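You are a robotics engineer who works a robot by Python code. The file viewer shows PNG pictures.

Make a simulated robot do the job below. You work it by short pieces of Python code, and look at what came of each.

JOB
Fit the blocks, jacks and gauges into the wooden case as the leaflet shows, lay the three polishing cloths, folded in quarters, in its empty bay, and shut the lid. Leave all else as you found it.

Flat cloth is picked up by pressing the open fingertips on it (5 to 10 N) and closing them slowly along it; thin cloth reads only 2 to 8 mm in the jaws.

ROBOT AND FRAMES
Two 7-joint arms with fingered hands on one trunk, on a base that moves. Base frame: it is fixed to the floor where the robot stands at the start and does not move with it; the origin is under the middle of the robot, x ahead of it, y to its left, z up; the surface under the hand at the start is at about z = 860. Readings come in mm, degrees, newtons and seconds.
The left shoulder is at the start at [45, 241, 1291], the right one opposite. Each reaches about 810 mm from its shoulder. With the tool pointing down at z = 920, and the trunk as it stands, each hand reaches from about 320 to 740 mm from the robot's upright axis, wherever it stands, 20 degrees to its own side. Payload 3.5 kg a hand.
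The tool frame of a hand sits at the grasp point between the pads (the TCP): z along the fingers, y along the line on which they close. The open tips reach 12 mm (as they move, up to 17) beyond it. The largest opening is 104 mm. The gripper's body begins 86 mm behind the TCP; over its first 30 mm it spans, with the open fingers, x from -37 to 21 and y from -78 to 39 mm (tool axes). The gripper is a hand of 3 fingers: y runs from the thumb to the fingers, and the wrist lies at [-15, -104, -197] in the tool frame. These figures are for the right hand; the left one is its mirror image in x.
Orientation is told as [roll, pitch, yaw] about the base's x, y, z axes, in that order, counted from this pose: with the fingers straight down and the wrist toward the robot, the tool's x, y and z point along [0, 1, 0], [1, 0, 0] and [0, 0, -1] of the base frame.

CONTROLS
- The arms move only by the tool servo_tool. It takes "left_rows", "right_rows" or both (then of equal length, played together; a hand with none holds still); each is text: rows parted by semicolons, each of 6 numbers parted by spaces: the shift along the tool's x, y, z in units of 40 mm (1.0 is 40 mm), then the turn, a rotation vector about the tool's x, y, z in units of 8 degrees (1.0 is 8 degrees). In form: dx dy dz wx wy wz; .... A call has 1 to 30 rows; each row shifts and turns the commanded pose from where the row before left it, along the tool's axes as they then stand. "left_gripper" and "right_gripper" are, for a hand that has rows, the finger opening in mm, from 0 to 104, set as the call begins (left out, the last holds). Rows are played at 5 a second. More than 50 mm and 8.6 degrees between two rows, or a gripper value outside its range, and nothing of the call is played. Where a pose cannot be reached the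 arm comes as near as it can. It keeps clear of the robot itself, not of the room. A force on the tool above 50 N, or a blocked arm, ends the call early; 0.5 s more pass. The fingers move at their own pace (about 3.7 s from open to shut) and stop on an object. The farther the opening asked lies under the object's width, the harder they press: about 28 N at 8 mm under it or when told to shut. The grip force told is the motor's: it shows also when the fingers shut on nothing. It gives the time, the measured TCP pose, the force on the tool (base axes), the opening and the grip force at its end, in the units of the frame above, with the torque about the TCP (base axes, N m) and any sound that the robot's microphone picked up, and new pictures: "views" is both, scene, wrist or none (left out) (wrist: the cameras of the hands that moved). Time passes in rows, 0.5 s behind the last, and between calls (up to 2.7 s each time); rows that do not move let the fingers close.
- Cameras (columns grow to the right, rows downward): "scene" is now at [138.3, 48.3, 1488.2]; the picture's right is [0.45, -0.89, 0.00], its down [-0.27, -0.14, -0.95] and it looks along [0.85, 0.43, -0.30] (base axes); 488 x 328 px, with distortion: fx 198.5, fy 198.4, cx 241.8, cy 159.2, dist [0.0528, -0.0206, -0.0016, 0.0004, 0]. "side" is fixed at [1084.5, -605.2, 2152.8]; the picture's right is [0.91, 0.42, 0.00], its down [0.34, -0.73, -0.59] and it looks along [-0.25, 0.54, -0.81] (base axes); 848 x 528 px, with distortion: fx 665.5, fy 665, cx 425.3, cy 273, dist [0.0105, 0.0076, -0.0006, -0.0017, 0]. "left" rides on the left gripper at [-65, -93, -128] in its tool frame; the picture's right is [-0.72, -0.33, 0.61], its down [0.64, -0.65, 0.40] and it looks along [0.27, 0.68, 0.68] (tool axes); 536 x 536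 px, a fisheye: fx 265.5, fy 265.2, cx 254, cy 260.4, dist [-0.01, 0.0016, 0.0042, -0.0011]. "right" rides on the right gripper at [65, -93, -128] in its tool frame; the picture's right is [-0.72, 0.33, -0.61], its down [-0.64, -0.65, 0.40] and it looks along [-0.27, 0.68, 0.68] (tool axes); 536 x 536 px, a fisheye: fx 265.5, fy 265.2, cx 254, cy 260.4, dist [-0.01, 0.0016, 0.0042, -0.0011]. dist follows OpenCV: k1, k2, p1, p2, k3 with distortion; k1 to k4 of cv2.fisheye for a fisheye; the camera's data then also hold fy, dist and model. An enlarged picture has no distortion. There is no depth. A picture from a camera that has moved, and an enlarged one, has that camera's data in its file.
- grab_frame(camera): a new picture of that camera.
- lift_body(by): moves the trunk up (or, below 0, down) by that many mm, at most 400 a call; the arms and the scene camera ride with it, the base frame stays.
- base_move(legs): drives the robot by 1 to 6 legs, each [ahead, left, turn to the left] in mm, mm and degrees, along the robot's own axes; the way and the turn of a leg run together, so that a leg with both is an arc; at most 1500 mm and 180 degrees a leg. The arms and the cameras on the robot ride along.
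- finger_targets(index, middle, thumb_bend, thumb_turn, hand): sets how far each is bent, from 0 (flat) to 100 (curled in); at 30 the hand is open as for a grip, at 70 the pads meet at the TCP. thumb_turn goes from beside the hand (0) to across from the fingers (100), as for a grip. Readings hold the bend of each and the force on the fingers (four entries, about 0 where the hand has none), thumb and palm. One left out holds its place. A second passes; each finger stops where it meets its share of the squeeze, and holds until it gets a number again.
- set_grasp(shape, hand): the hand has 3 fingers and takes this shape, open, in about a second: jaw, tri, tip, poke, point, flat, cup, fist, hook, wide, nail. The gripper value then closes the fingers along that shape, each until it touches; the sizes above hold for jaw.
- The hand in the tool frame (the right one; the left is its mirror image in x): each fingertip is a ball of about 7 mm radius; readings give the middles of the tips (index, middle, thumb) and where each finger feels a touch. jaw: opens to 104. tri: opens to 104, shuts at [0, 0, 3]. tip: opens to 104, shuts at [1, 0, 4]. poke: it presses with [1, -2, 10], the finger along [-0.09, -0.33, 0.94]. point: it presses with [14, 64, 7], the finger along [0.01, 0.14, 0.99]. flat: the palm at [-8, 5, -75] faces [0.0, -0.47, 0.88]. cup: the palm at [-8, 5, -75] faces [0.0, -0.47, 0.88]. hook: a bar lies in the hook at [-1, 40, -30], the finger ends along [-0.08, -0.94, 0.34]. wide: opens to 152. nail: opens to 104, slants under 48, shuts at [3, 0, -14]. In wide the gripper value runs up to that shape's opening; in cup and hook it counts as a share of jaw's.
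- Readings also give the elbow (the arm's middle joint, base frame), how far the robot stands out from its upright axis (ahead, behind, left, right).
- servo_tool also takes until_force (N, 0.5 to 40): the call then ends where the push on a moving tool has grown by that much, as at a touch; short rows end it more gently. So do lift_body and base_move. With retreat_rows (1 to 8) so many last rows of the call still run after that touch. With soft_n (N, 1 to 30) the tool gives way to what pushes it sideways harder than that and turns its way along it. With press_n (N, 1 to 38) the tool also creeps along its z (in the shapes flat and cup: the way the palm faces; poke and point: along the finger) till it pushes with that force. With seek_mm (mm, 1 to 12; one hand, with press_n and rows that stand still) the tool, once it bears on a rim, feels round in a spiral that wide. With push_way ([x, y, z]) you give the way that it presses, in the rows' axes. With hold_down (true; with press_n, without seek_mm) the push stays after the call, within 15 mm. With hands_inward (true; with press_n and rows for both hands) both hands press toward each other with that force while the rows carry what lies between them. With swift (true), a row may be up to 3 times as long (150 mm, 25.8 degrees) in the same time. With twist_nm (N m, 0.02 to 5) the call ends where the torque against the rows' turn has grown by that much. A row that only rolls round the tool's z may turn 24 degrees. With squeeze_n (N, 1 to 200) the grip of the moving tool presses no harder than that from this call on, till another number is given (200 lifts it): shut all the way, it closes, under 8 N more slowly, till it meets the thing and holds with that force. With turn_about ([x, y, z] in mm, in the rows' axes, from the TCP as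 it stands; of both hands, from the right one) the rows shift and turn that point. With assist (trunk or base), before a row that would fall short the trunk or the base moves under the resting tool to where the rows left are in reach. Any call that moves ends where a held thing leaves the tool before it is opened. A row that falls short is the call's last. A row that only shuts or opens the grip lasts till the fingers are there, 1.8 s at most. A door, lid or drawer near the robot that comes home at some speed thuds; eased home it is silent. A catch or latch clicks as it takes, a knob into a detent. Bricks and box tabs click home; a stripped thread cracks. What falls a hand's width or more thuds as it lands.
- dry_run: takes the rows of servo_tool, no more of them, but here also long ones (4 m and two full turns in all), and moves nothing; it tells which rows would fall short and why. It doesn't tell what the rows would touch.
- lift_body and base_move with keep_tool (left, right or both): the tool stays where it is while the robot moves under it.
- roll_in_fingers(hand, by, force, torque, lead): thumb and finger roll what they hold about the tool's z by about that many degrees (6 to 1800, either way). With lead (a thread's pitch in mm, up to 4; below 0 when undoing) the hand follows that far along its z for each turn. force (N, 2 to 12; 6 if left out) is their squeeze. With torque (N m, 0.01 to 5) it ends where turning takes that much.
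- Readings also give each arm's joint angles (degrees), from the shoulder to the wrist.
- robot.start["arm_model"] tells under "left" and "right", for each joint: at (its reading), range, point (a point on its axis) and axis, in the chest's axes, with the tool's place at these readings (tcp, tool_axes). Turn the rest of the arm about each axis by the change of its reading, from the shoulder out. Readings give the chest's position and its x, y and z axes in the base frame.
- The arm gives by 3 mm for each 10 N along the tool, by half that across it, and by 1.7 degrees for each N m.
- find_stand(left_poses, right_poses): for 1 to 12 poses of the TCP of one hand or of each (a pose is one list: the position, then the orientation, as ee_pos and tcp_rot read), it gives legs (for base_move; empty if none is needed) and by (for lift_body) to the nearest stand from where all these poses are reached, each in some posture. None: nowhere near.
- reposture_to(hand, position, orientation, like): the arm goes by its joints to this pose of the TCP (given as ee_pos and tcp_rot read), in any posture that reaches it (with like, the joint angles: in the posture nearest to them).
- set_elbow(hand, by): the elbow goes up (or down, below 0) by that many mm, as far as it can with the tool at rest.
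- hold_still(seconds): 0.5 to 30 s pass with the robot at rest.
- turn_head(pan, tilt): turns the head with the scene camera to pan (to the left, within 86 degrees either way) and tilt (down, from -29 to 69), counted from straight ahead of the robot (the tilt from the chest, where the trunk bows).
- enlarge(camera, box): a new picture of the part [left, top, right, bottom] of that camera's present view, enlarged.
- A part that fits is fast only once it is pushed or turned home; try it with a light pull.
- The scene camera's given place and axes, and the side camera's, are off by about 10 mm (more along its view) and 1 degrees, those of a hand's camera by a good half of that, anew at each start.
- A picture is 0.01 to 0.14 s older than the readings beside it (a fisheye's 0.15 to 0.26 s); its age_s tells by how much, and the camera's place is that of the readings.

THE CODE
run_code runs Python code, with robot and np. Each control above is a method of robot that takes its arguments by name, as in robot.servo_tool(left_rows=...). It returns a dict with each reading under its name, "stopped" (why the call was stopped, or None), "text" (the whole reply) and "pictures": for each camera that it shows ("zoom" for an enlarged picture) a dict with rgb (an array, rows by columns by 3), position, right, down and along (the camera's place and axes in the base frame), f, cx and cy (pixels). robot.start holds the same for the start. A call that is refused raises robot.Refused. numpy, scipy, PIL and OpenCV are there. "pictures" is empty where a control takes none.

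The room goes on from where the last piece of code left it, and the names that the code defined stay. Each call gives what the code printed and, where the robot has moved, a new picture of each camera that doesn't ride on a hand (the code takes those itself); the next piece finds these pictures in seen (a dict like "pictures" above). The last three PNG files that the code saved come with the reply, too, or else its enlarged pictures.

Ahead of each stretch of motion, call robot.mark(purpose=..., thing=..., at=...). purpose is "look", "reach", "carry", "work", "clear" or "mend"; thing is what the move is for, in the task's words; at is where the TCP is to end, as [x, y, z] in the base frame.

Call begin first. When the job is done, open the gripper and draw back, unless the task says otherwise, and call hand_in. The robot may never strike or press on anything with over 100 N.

Request:
begin()

```text
The code runs in /workdir/runs/start0.
t: 0.0
left_ee_pos: [344.3, 451.2, 1214.3]
left_tcp_rot: [0.0, 0.0, 0.0]
left_wrist_force: [0.0, 0.0, 0.0]
left_wrist_torque: [0.0, 0.0, 0.0]
left_finger_gap: 103.5
left_grip_force: 0.2
left_shape: jaw
left_bend: [30.0, 30.0, 30.0, 97.0]
left_finger forces: [0.1, 0.1, 0.0, 0.0, 0.0, 0.1]
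left_fingertips: [[-6.7, 58.6, 2.8], [11.1, 59.1, 3.9], [0.0, -59.0, 1.5]]
left_joint angles: [3.1, 69.4, 45.3, 124.5, 79.5, -103.5, 19.4]
left_elbow: [64.0, 530.0, 1203.0]
right_ee_pos: [471.5, 35.0, 1255.7]
right_tcp_rot: [-0.1, 0.0, 0.0]
right_wrist_force: [0.0, 0.0, 0.0]
right_wrist_torque: [0.0, 0.0, 0.0]
right_finger_gap: 103.5
right_grip_force: 0.1
right_shape: jaw
right_bend: [30.0, 30.0, 30.0, 97.0]
right_finger forces: [0.1, 0.1, 0.0, 0.0, 0.0, 0.0]
right_fingertips: [[5.8, 58.6, 2.6], [-11.1, 59.3, 4.1], [0.0, -58.9, 2.8]]
right_joint angles: [113.1, 7.3, -81.1, 91.8, -107.6, 96.8, -98.0]
right_elbow: [329.0, -251.0, 1394.0]
trunk travel left (down, up): [-386.0, 368.0]
robot x, y, heading: [-1.7, -0.0, -0.2]
stands out: [550.0, 240.0, 600.0, 310.0]
chest position: [24.8, 0.0, 1292.1]
chest axes: [[0.9976, 0.0, -0.0689], [0.0, 1.0, 0.0], [0.0689, 0.0, 0.9976]]
head pan, tilt: [26.6, 17.6]
at 0 s; pictures: scene, side
```

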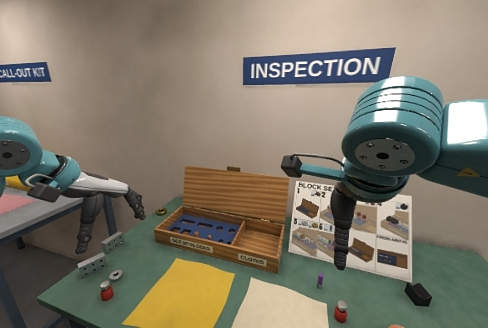

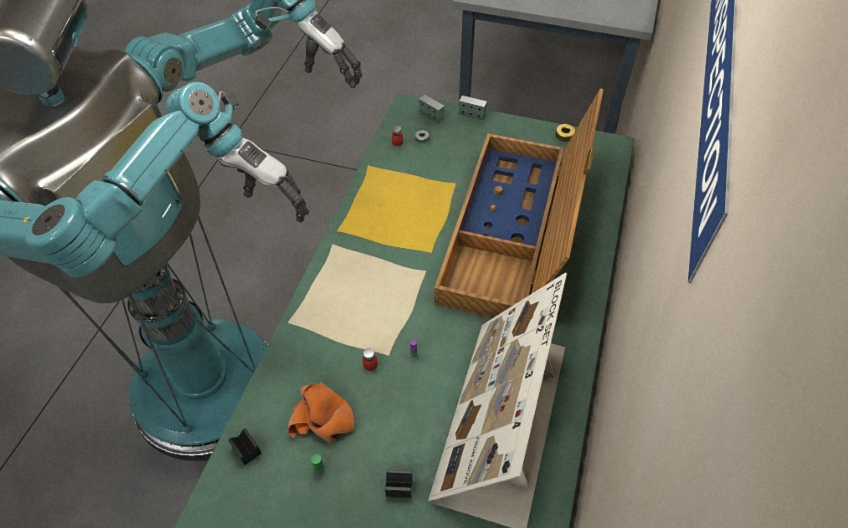

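```python
import pprint
print(robot.start.keys())
pprint.pprint(robot.start['arm_model'])
for k,v in robot.start['pictures'].items():
    print(k,{a:(b if a!='rgb' else b.shape) for a,b in v.items()})
r=robot.enlarge(camera='scene',box=[280,170,420,290])
print(r['text'])
print({a:(b if a!='rgb' else b.shape) for a,b in r['pictures']['zoom'].items()})
r=robot.enlarge(camera='side',box=[410,260,590,520])
r=robot.enlarge(camera='side',box=[420,80,620,320])
```

```text
dict_keys(['stopped', 'text', 't', 'left_ee_pos', 'left_tcp_rot', 'left_wrist_force', 'left_wrist_torque', 'left_finger_gap', 'left_grip_force', 'left_shape', 'left_bend', 'left_finger forces', 'left_fingertips', 'left_joint angles', 'left_elbow', 'right_ee_pos', 'right_tcp_rot', 'right_wrist_force', 'right_wrist_torque', 'right_finger_gap', 'right_grip_force', 'right_shape', 'right_bend', 'right_finger forces', 'right_fingertips', 'right_joint angles', 'right_elbow', 'trunk travel left (down, up)', 'robot x, y, heading', 'stands out', 'chest position', 'chest axes', 'head pan, tilt', 'pictures', 'arm_model'])
{'left': {'at': [3.07, 69.4, 45.33, 124.46, 79.55, -103.52, 19.43],
          'axis': [[0.0, -1.0, 0.0],
                   [0.9986, 0.0, 0.0535],
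                   [-0.0188, -0.936, 0.3514],
                   [0.7453, -0.2474, -0.6191],
                   [-0.5389, 0.3232, -0.7779],
                   [-0.2508, -0.9431, -0.2181],
                   [-0.6559, -0.0001, 0.7548]],
          'point': [[20.0, 173.5, 0.0],
                    [20.0, 240.5, 0.0],
                    [21.7, 325.2, -31.8],
                    [44.8, 530.0, -85.8],
                    [104.1, 527.5, -13.4],
                    [206.1, 466.3, 133.9],
                    [242.2, 466.3, 92.3]],
          'range': [[-66.0, 170.0],
                    [-23.0, 147.0],
                    [-147.0, 147.0],
                    [2.0, 144.0],
                    [-164.0, 164.0],
                    [-115.0, 115.0],
                    [-172.0, 172.0]],
          'slides': [False, False, False, False, False, False, False],
          'tcp': [324.0, 451.2, -55.6],
          'tool_axes': [[-0.0002, 1.0, -0.0001],
                        [0.9976, 0.0002, 0.0696],
                        [0.0696, 0.0, -0.9976]]},
 'right': {'at': [113.12, 7.31, -81.14, 91.8, -107.6, 96.84, -97.99],
           'axis': [[0.0, -1.0, 0.0],
                    [0.3927, 0.0, -0.9197],
                    [0.9122, -0.1272, 0.3895],
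                    [-0.4061, -0.1528, 0.901],
                    [0.0264, 0.9835, 0.1787],
                    [-0.7479, 0.1381, -0.6493],
                    [0.6554, -0.0015, -0.7553]],
           'point': [[20.0, -173.5, 0.0],
                     [20.0, -240.5, 0.0],
                     [102.5, -252.0, 35.2],
                     [296.7, -250.7, 123.0],
                     [325.3, -165.9, 150.3],
                     [330.3, 20.3, 184.1],
                     [366.3, 20.2, 142.5]],
           'range': [[-66.0, 170.0],
                     [-23.0, 147.0],
                     [-147.0, 147.0],
                     [2.0, 144.0],
                     [-164.0, 164.0],
                     [-115.0, 115.0],
                     [-172.0, 172.0]],
           'slides': [False, False, False, False, False, False, False],
           'tcp': [448.1, 35.1, -5.5],
           'tool_axes': [[0.0002, 1.0, -0.0018],
                         [0.9976, -0.0001, 0.0689],
                         [0.0689, -0.0018, -0.9976]]}}
scene {'position': array([ 138.3,   48.3, 1488.2]), 'right': array([ 0.4485, -0.8938,  0.    ]), 'down': array([-0.2701, -0.1355, -0.9532]), 'along': array([ 0.852 ,  0.4275, -0.3022]), 'f': 198.5, 'cx': 241.8, 'cy': 159.2, 'fy': 198.4, 'dist': array([ 0.0528, -0.0206, -0.0016,  0.0004,  0.    ]), 'model': 'radial', 'age_s': 0.052, 'rgb': (328, 488, 3)}
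right {'position': array([ 378.4,  101.1, 1383.5]), 'right': array([ 0.3257, -0.7176,  0.6156]), 'down': array([-0.6524, -0.6419, -0.403 ]), 'along': array([ 0.6844, -0.2704, -0.6772]), 'f': 265.5, 'cx': 254.0, 'cy': 260.4, 'fy': 265.2, 'dist': array([-0.01  ,  0.0016,  0.0042, -0.0011]), 'model': 'fisheye', 'age_s': 0.16, 'rgb': (536, 536, 3)}
left {'position': array([ 251.7,  386.3, 1343.1]), 'right': array([-0.3251, -0.72  , -0.6131]), 'down': array([-0.6525,  0.6401, -0.4058]), 'along': array([ 0.6846,  0.2681, -0.6778]), 'f': 265.5, 'cx': 254.0, 'cy': 260.4, 'fy': 265.2, 'dist': array([-0.01  ,  0.0016,  0.0042, -0.0011]), 'model': 'fisheye', 'age_s': 0.243, 'rgb': (536, 536, 3)}
side {'position': array([1084.5, -605.2, 2152.8]), 'right': array([0.9064, 0.4224, 0.    ]), 'down': array([ 0.3402, -0.73  , -0.5928]), 'along': array([-0.2504,  0.5373, -0.8054]), 'f': 665.5, 'cx': 425.3, 'cy': 273.0, 'fy': 665.0, 'dist': array([ 0.0105,  0.0076, -0.0006, -0.0017,  0.    ]), 'model': 'radial', 'age_s': 0.112, 'rgb': (528, 848, 3)}
2.78 times; it has an f, cx and cy of its own
{'position': array([ 138.3,   48.3, 1488.2]), 'right': array([ 0.4485, -0.8938,  0.    ]), 'down': array([-0.2701, -0.1355, -0.9532]), 'along': array([ 0.852 ,  0.4275, -0.3022]), 'f': 551.2, 'cx': -48.6, 'cy': -30.0, 'age_s': 0.052, 'rgb': (327, 488, 3)}
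at 0 s; pictures: 002_zoom.png, 003_zoom.png, 004_zoom.png
```

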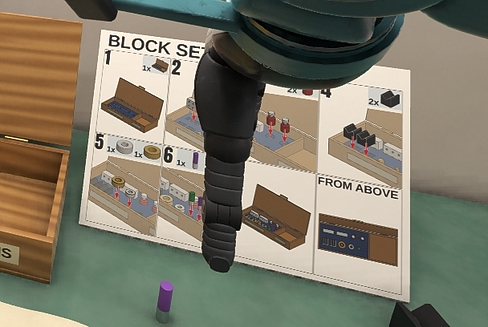

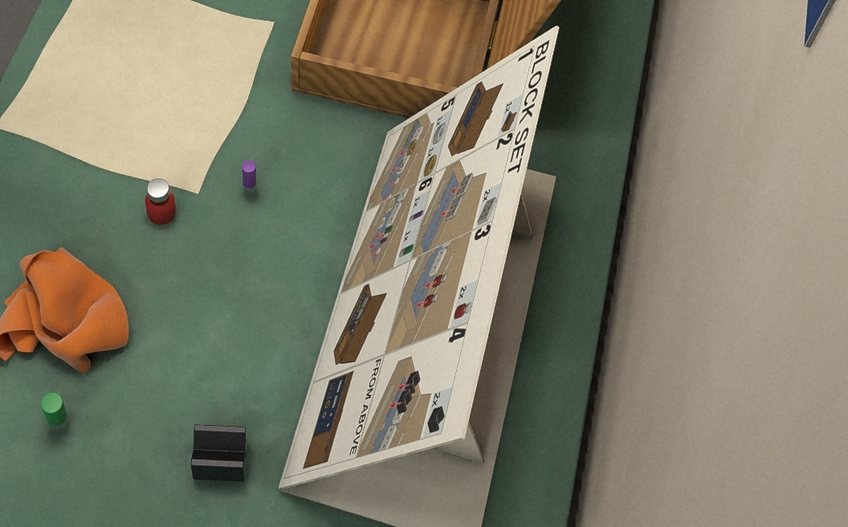

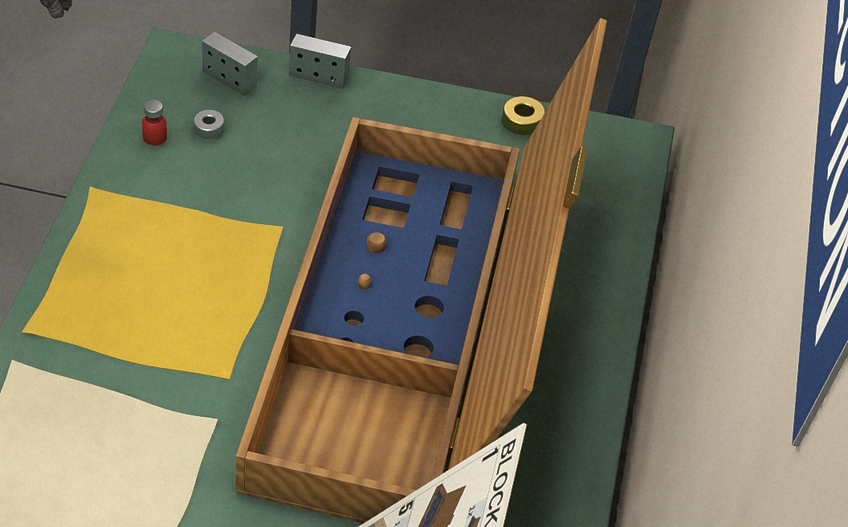

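```python
from PIL import Image
import cv2, os
def save(p,name,scale=1):
    im=Image.fromarray(p['rgb'] if isinstance(p,dict) else p)
    if scale!=1: im=im.resize((int(im.width*scale),int(im.height*scale)),Image.LANCZOS)
    im.save(name)
R0=robot.grab_frame(camera='right')['pictures']['right']
L0=robot.grab_frame(camera='left')['pictures']['left']
save(R0,'r.png',1.5); save(L0,'l.png',1.5)
```

```text
at 0 s; pictures: r.png, l.png
```

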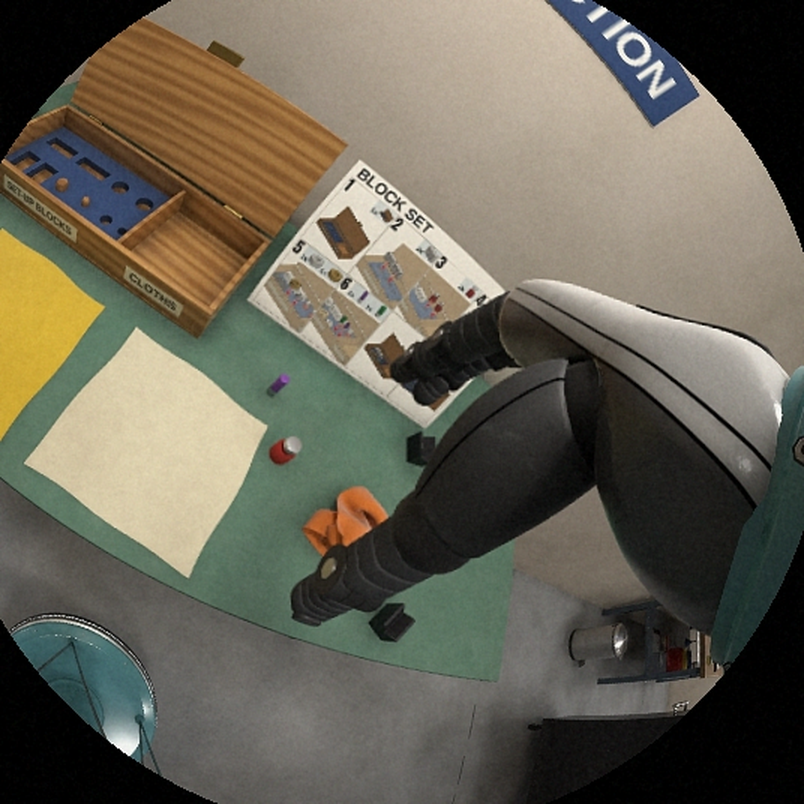

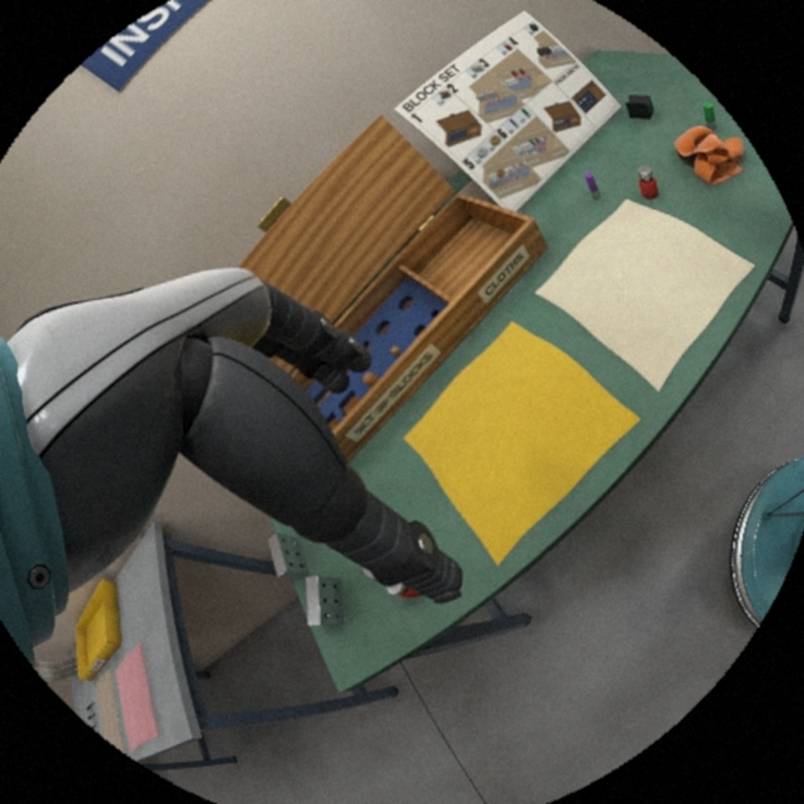

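```python
def zoom(cam,box):
    return robot.enlarge(camera=cam,box=[int(b) for b in box])['pictures']['zoom']
z1=zoom('right',[160,100,340,280])
z2=zoom('left',[255,0,420,150])
z3=zoom('scene',[285,170,355,250])
z4=zoom('scene',[345,175,420,285])
print({a:(b if a!='rgb' else b.shape) for a,b in z1.items()})
save(z1,'a.png',2);save(z2,'b.png',2);save(z4,'c.png',2)
```

```text
{'position': array([ 378.4,  101.1, 1383.5]), 'right': array([ 0.3257, -0.7176,  0.6156]), 'down': array([-0.6524, -0.6419, -0.403 ]), 'along': array([ 0.6844, -0.2704, -0.6772]), 'f': 655.7, 'cx': 281.0, 'cy': 482.6, 'age_s': 0.16, 'rgb': (536, 536, 3)}
at 0 s; pictures: a.png, b.png, c.png
```

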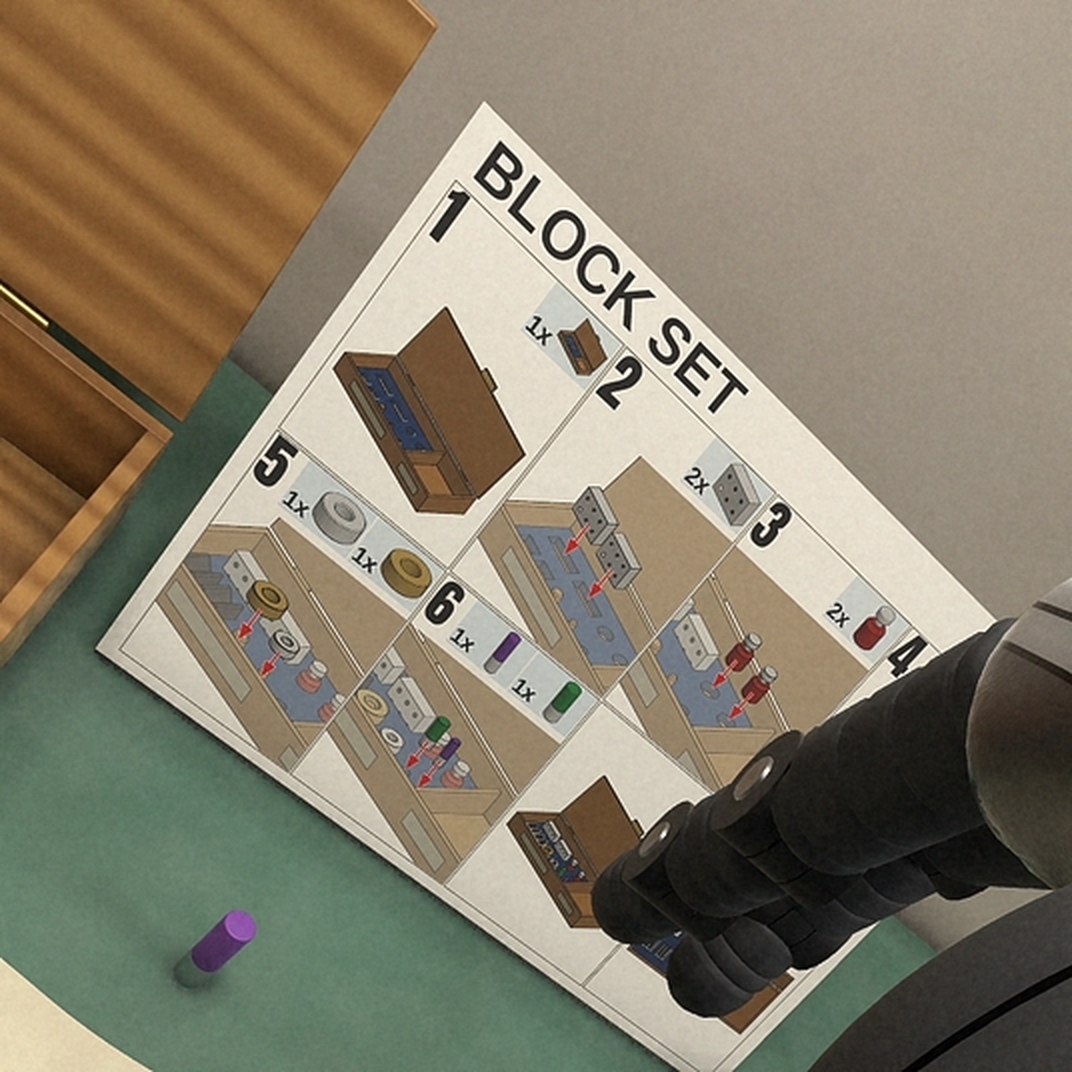

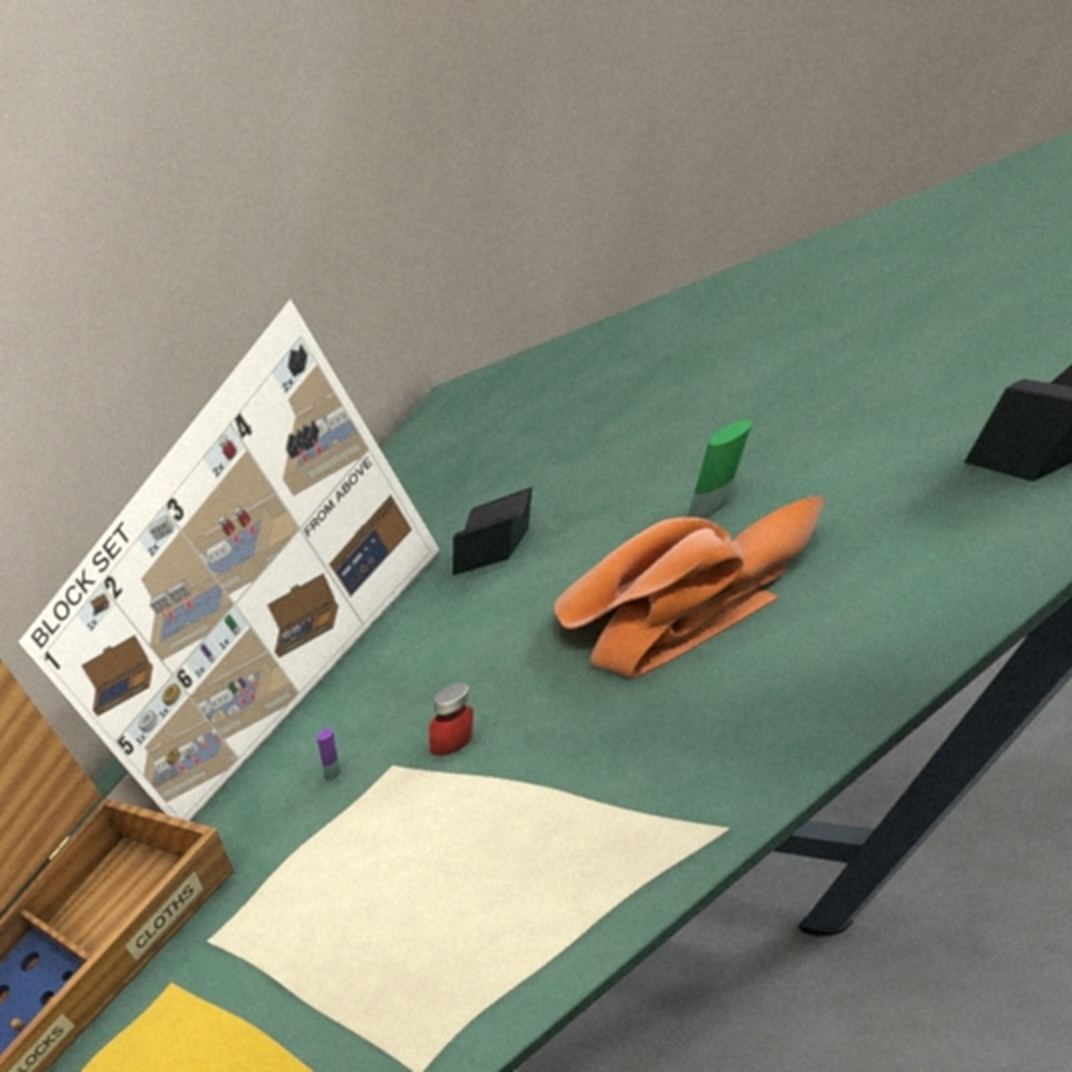

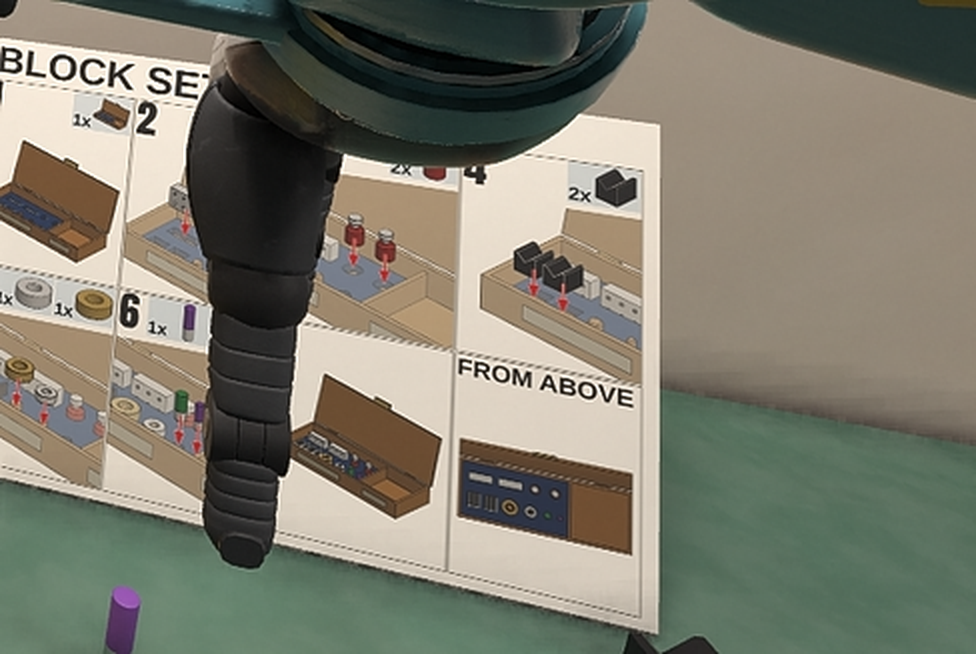

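```python
z1=zoom('right',[175,155,235,225])
z2=zoom('scene',[372,235,414,275])
z3=zoom('scene',[372,195,414,245])
z4=zoom('right',[232,150,312,230])
z5=zoom('right',[200,180,260,250])
def rot(p,ang):
    im=Image.fromarray(p['rgb']).resize((900,900),Image.LANCZOS).rotate(ang,Image.BICUBIC)
    return np.array(im)
save(np.hstack([rot(z1,40),rot(z5,40)]),'a.png');save(np.hstack([z2['rgb'],z3['rgb']]),'b.png',2);save(rot(z4,40),'c.png',1)
```

```text
at 0 s; pictures: a.png, b.png, c.png
```

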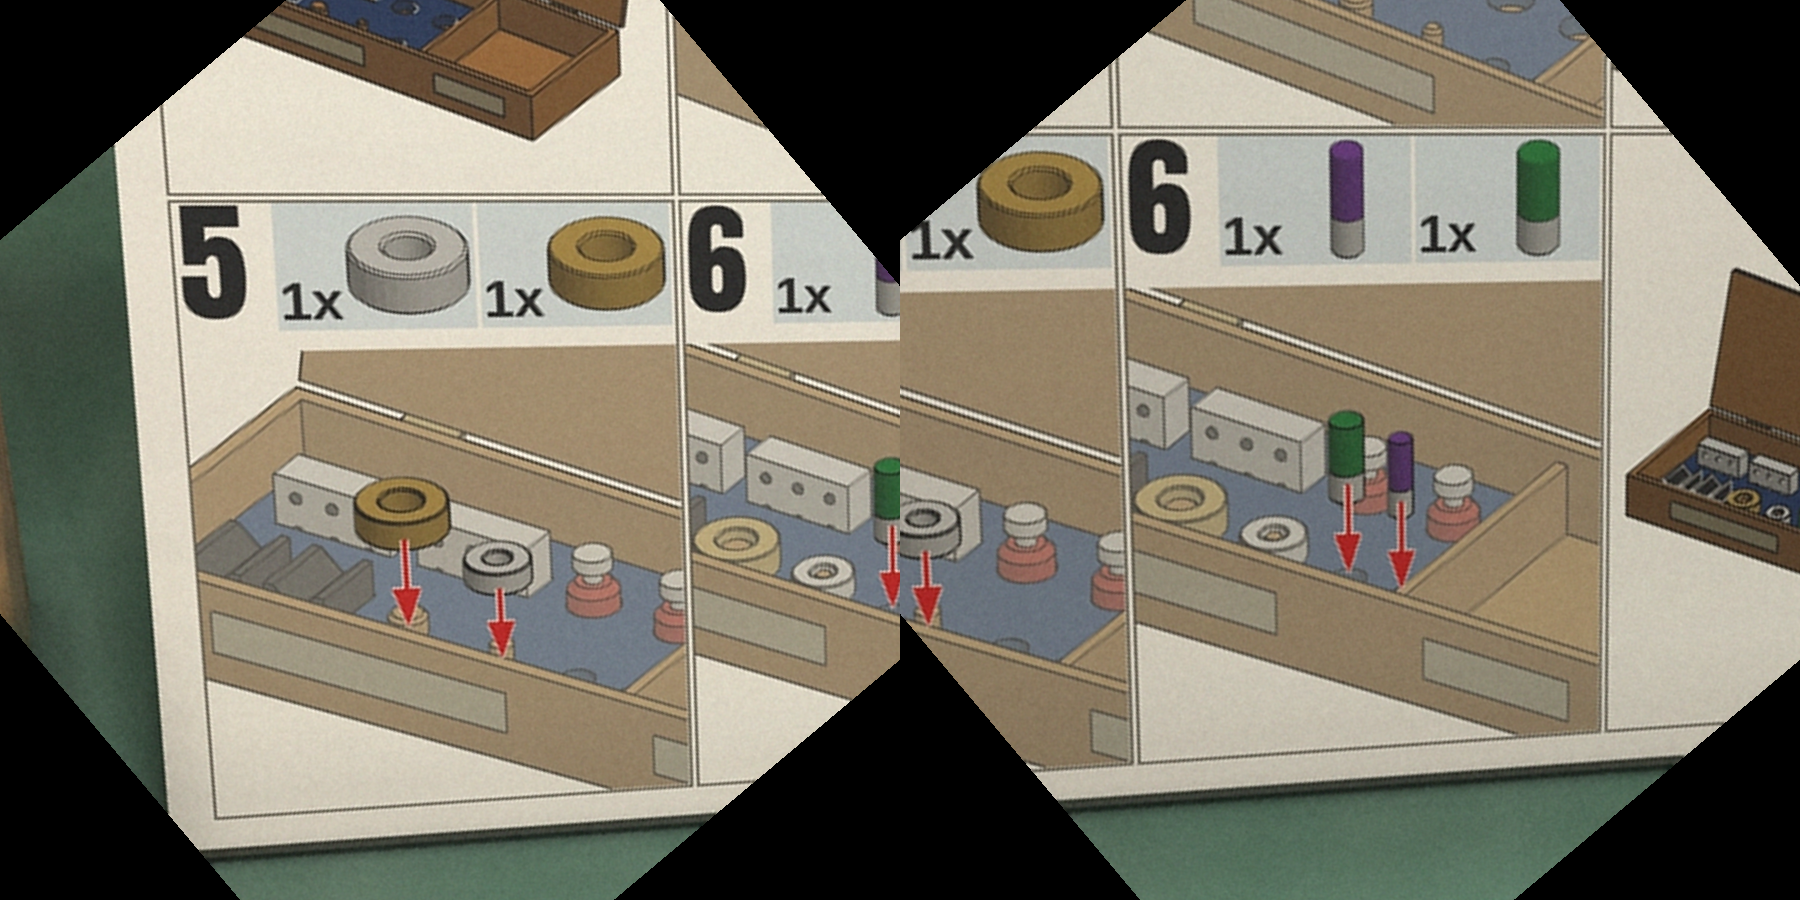

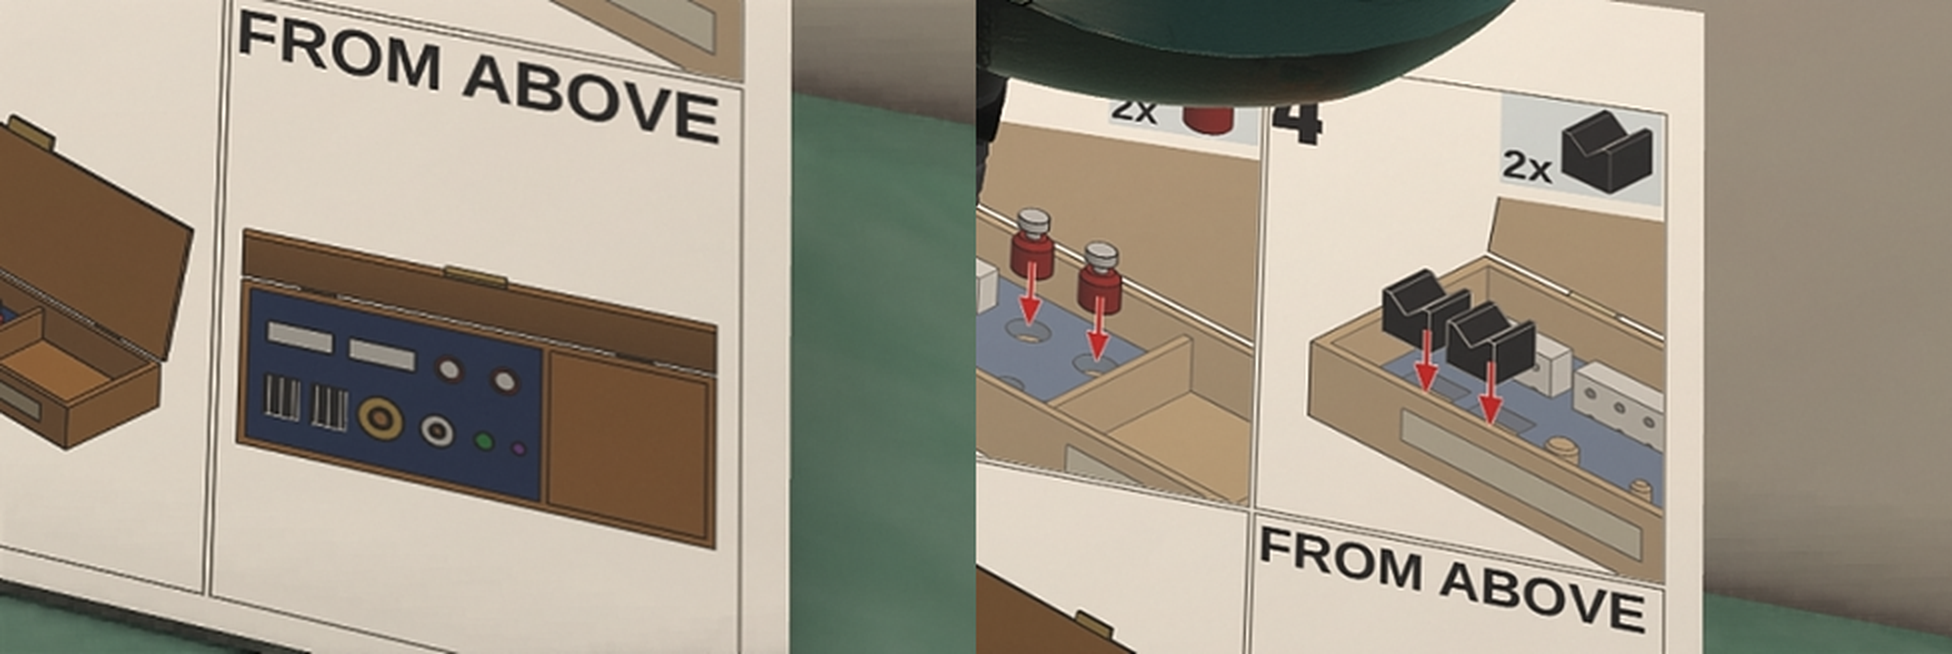

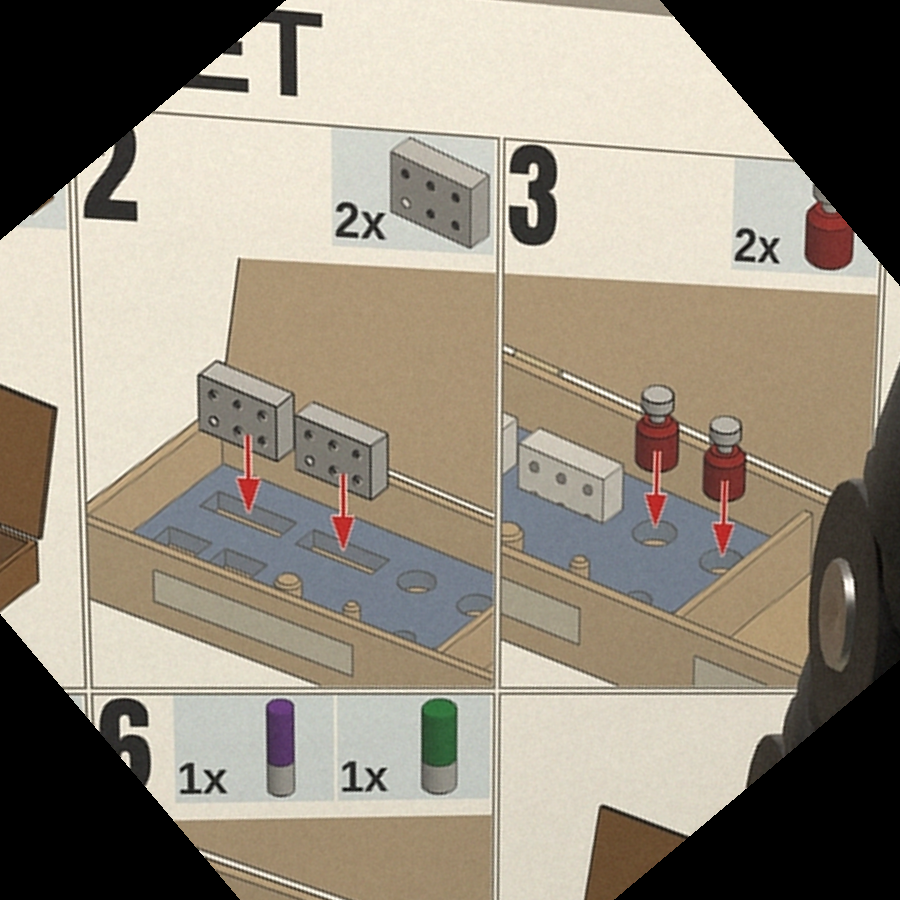

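```python
zs1=zoom('side',[375,75,515,165])
zs2=zoom('side',[440,125,580,260])
zs3=zoom('side',[210,330,430,510])
save(zs1,'a.png',1.6);save(zs2,'b.png',1.6);save(zs3,'c.png',1.6)
```

```text
at 0 s; pictures: a.png, b.png, c.png
```

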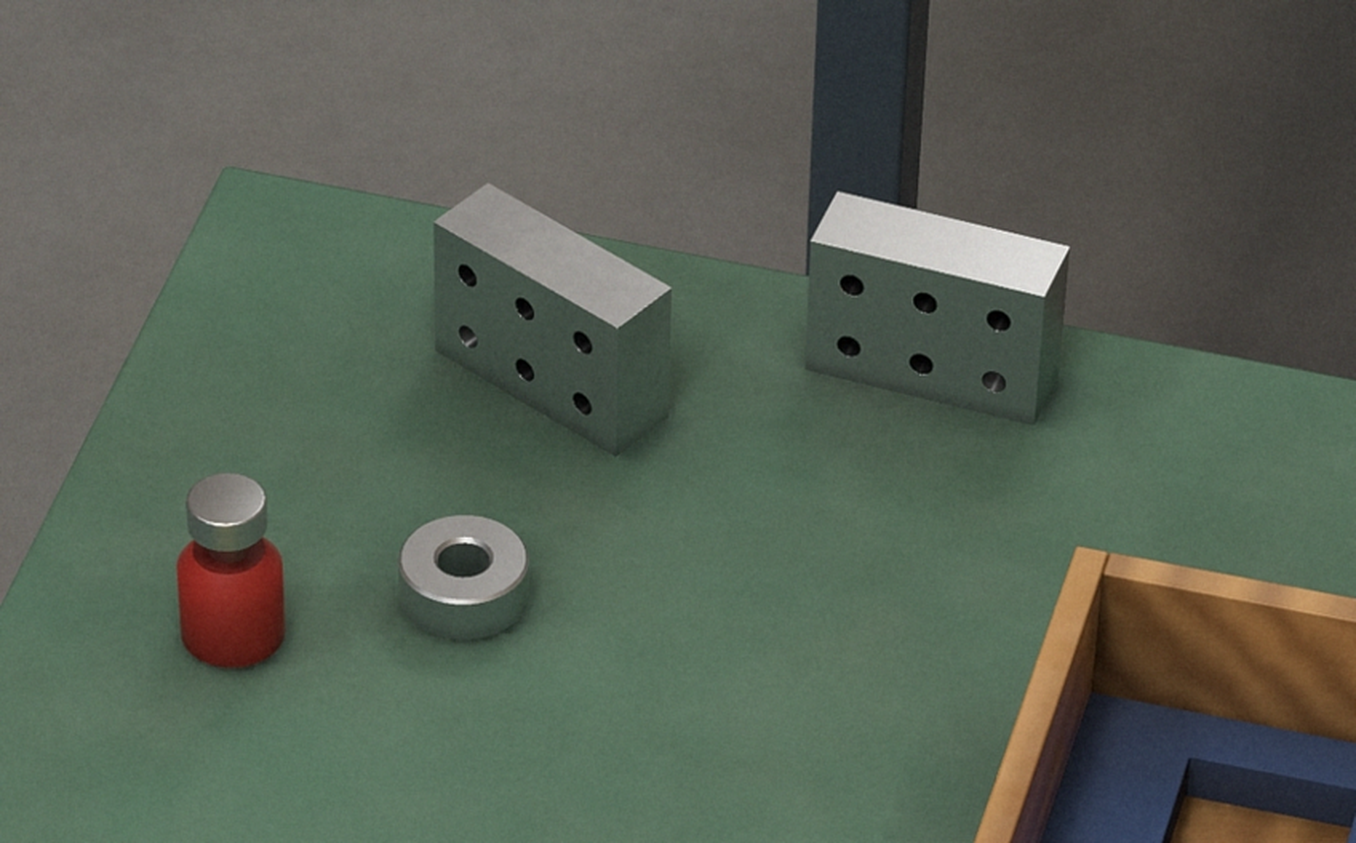

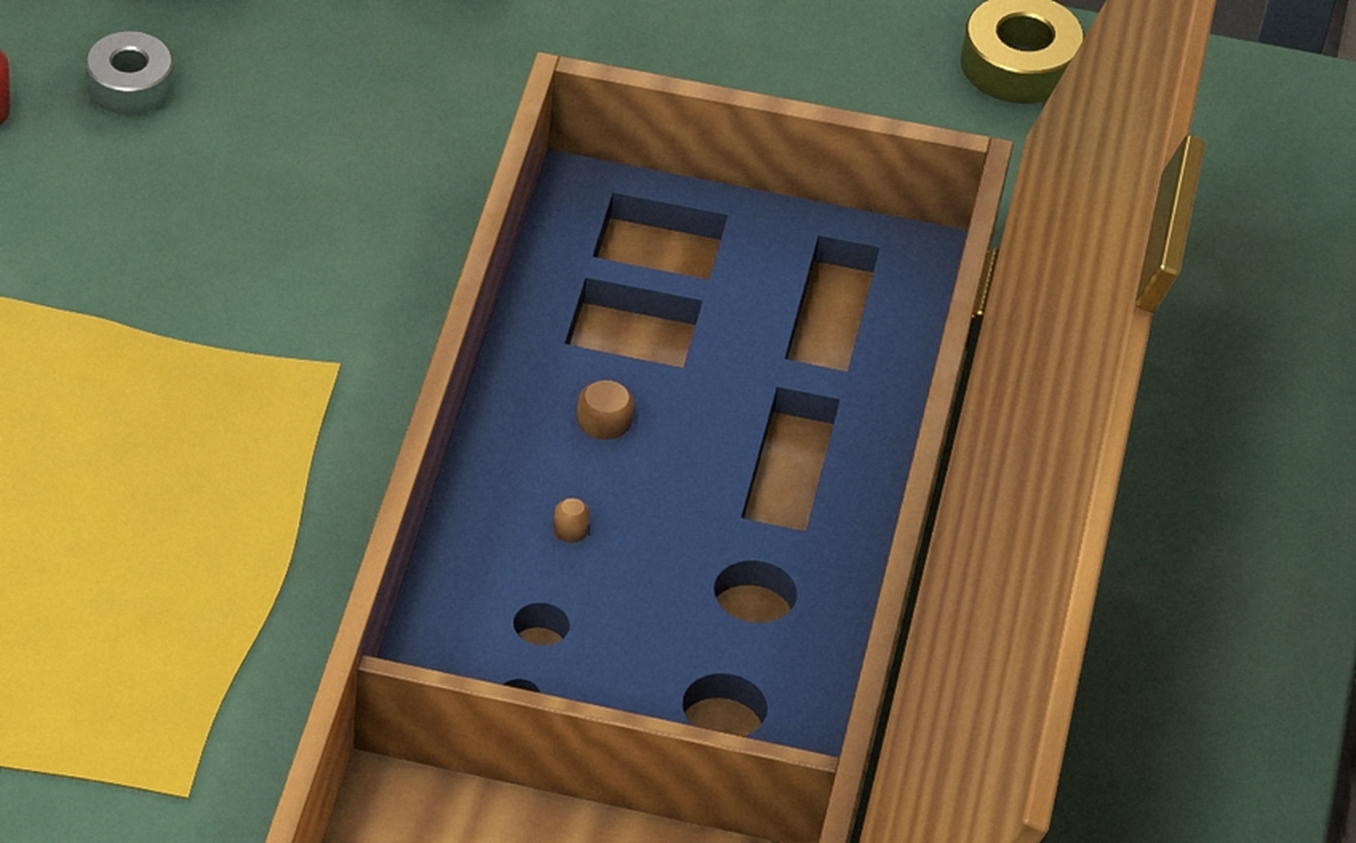

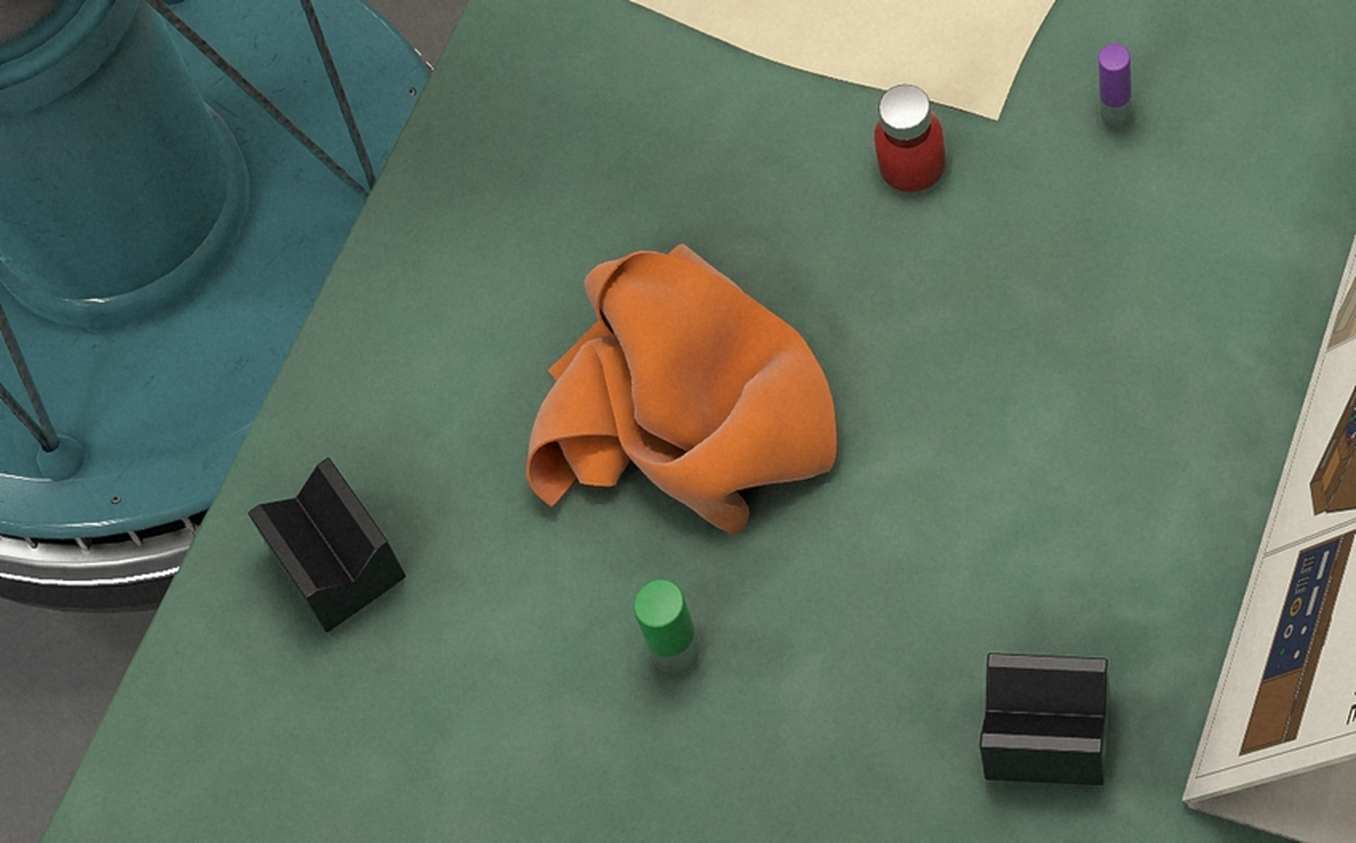

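```python
import numpy as np, cv2
from scipy.spatial.transform import Rotation as Rot
from scipy.optimize import least_squares
np.set_printoptions(precision=1,suppress=True,linewidth=160)
def camR(p):
    M=np.array([p['right'],p['down'],p['along']],float).T
    U,S,Vt=np.linalg.svd(M); return U@Vt
def Kof(p): return np.array([[p['f'],0,p['cx']],[0,p.get('fy',p['f']),p['cy']],[0,0,1.]])
def norm_pts(p,uv):
    uv=np.atleast_2d(np.array(uv,float))
    K=Kof(p)
    xd=(uv[:,0]-K[0,2])/K[0,0]; yd=(uv[:,1]-K[1,2])/K[1,1]
    if p.get('model')=='fisheye':
        k=p['dist']; td=np.hypot(xd,yd); th=td.copy()
        for i in range(20):
            th=td/(1+k[0]*th**2+k[1]*th**4+k[2]*th**6+k[3]*th**8)
        s=np.sin(th)/np.maximum(td,1e-9)
        return np.stack([xd*s,yd*s,np.cos(th)],1)
    if p.get('model')=='radial':
        q=cv2.undistortPoints(uv.reshape(-1,1,2),K,np.array(p['dist'],float)).reshape(-1,2); xd,yd=q[:,0],q[:,1]
    d=np.stack([xd,yd,np.ones_like(xd)],1)
    return d/np.linalg.norm(d,axis=1)[:,None]
def rays(p,uv): return norm_pts(p,uv)@camR(p).T
def proj(p,P):
    P=np.atleast_2d(np.array(P,float)); X=(P-p['position'])@camR(p); K=Kof(p)
    if p.get('model')=='fisheye':
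        k=p['dist']; r=np.hypot(X[:,0],X[:,1]); th=np.arctan2(r,X[:,2]); td=th*(1+k[0]*th**2+k[1]*th**4+k[2]*th**6+k[3]*th**8)
        x=X[:,0]/np.maximum(r,1e-9)*td; y=X[:,1]/np.maximum(r,1e-9)*td
    else:
        x=X[:,0]/X[:,2]; y=X[:,1]/X[:,2]
        if p.get('model')=='radial':
            k=p['dist']; r2=x*x+y*y; f=1+k[0]*r2+k[1]*r2**2+k[4]*r2**3
            x,y=x*f+2*k[2]*x*y+k[3]*(r2+2*x*x), y*f+k[2]*(r2+2*y*y)+2*k[3]*x*y
    return np.stack([K[0,0]*x+K[0,2],K[1,1]*y+K[1,2]],1)
def onz(p,uv,z):
    d=rays(p,uv); t=(z-p['position'][2])/d[:,2]
    return p['position']+d*t[:,None]
def tri(obs):
    A=np.zeros((3,3));b=np.zeros(3);L=[]
    for p,uv in obs:
        d=rays(p,uv)[0]; M=np.eye(3)-np.outer(d,d); A+=M; b+=M@p['position']; L.append((M,p['position']))
    X=np.linalg.solve(A,b)
    return X,[round(float(np.linalg.norm(M@(X-c))),1) for M,c in L]
def ortho(p,x0,x1,y0,y1,z,s=2):
    # picture: up = +x, left = +y
    xs=np.arange(x1,x0,-1/s); ys=np.arange(y1,y0,-1/s)
    Y,X=np.meshgrid(ys,xs); P=np.stack([X.ravel(),Y.ravel(),np.full(X.size,z)],1)
    uv=proj(p,P).astype(np.float32)
    return cv2.remap(p['rgb'],uv[:,0].reshape(X.shape),uv[:,1].reshape(X.shape),cv2.INTER_CUBIC)
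def grid(im,x0,x1,y0,y1,s,step=100,col=(255,255,255)):
    im=im.copy(); ov=im.copy()
    for x in np.arange(np.ceil(x0/step)*step,x1+1e-6,step):
        r=int(round((x1-x)*s)); cv2.line(ov,(0,r),(im.shape[1],r),col,1); cv2.putText(im,str(int(x)),(2,r-2),0,0.45,(0,255,255),1);cv2.putText(ov,str(int(x)),(2,r-2),0,0.45,(0,255,255),1)
    for y in np.arange(np.ceil(y0/step)*step,y1+1e-6,step):
        c=int(round((y1-y)*s)); cv2.line(ov,(c,0),(c,im.shape[0]),col,1); cv2.putText(im,str(int(y)),(c+2,12),0,0.45,(0,255,255),1);cv2.putText(ov,str(int(y)),(c+2,12),0,0.45,(0,255,255),1)
    return cv2.addWeighted(im,0.65,ov,0.35,0)
S0=robot.start['pictures']['side']; C0=robot.start['pictures']['scene']
a=(200,1000,-600,750)
save(grid(ortho(S0,*a,860,1.2),*a,1.2),'a.png')
save(grid(ortho(R0,*a,860,1.2),*a,1.2),'b.png')
save(grid(ortho(L0,*a,860,1.2),*a,1.2),'c.png')
```

```text
at 0 s; pictures: a.png, b.png, c.png
```

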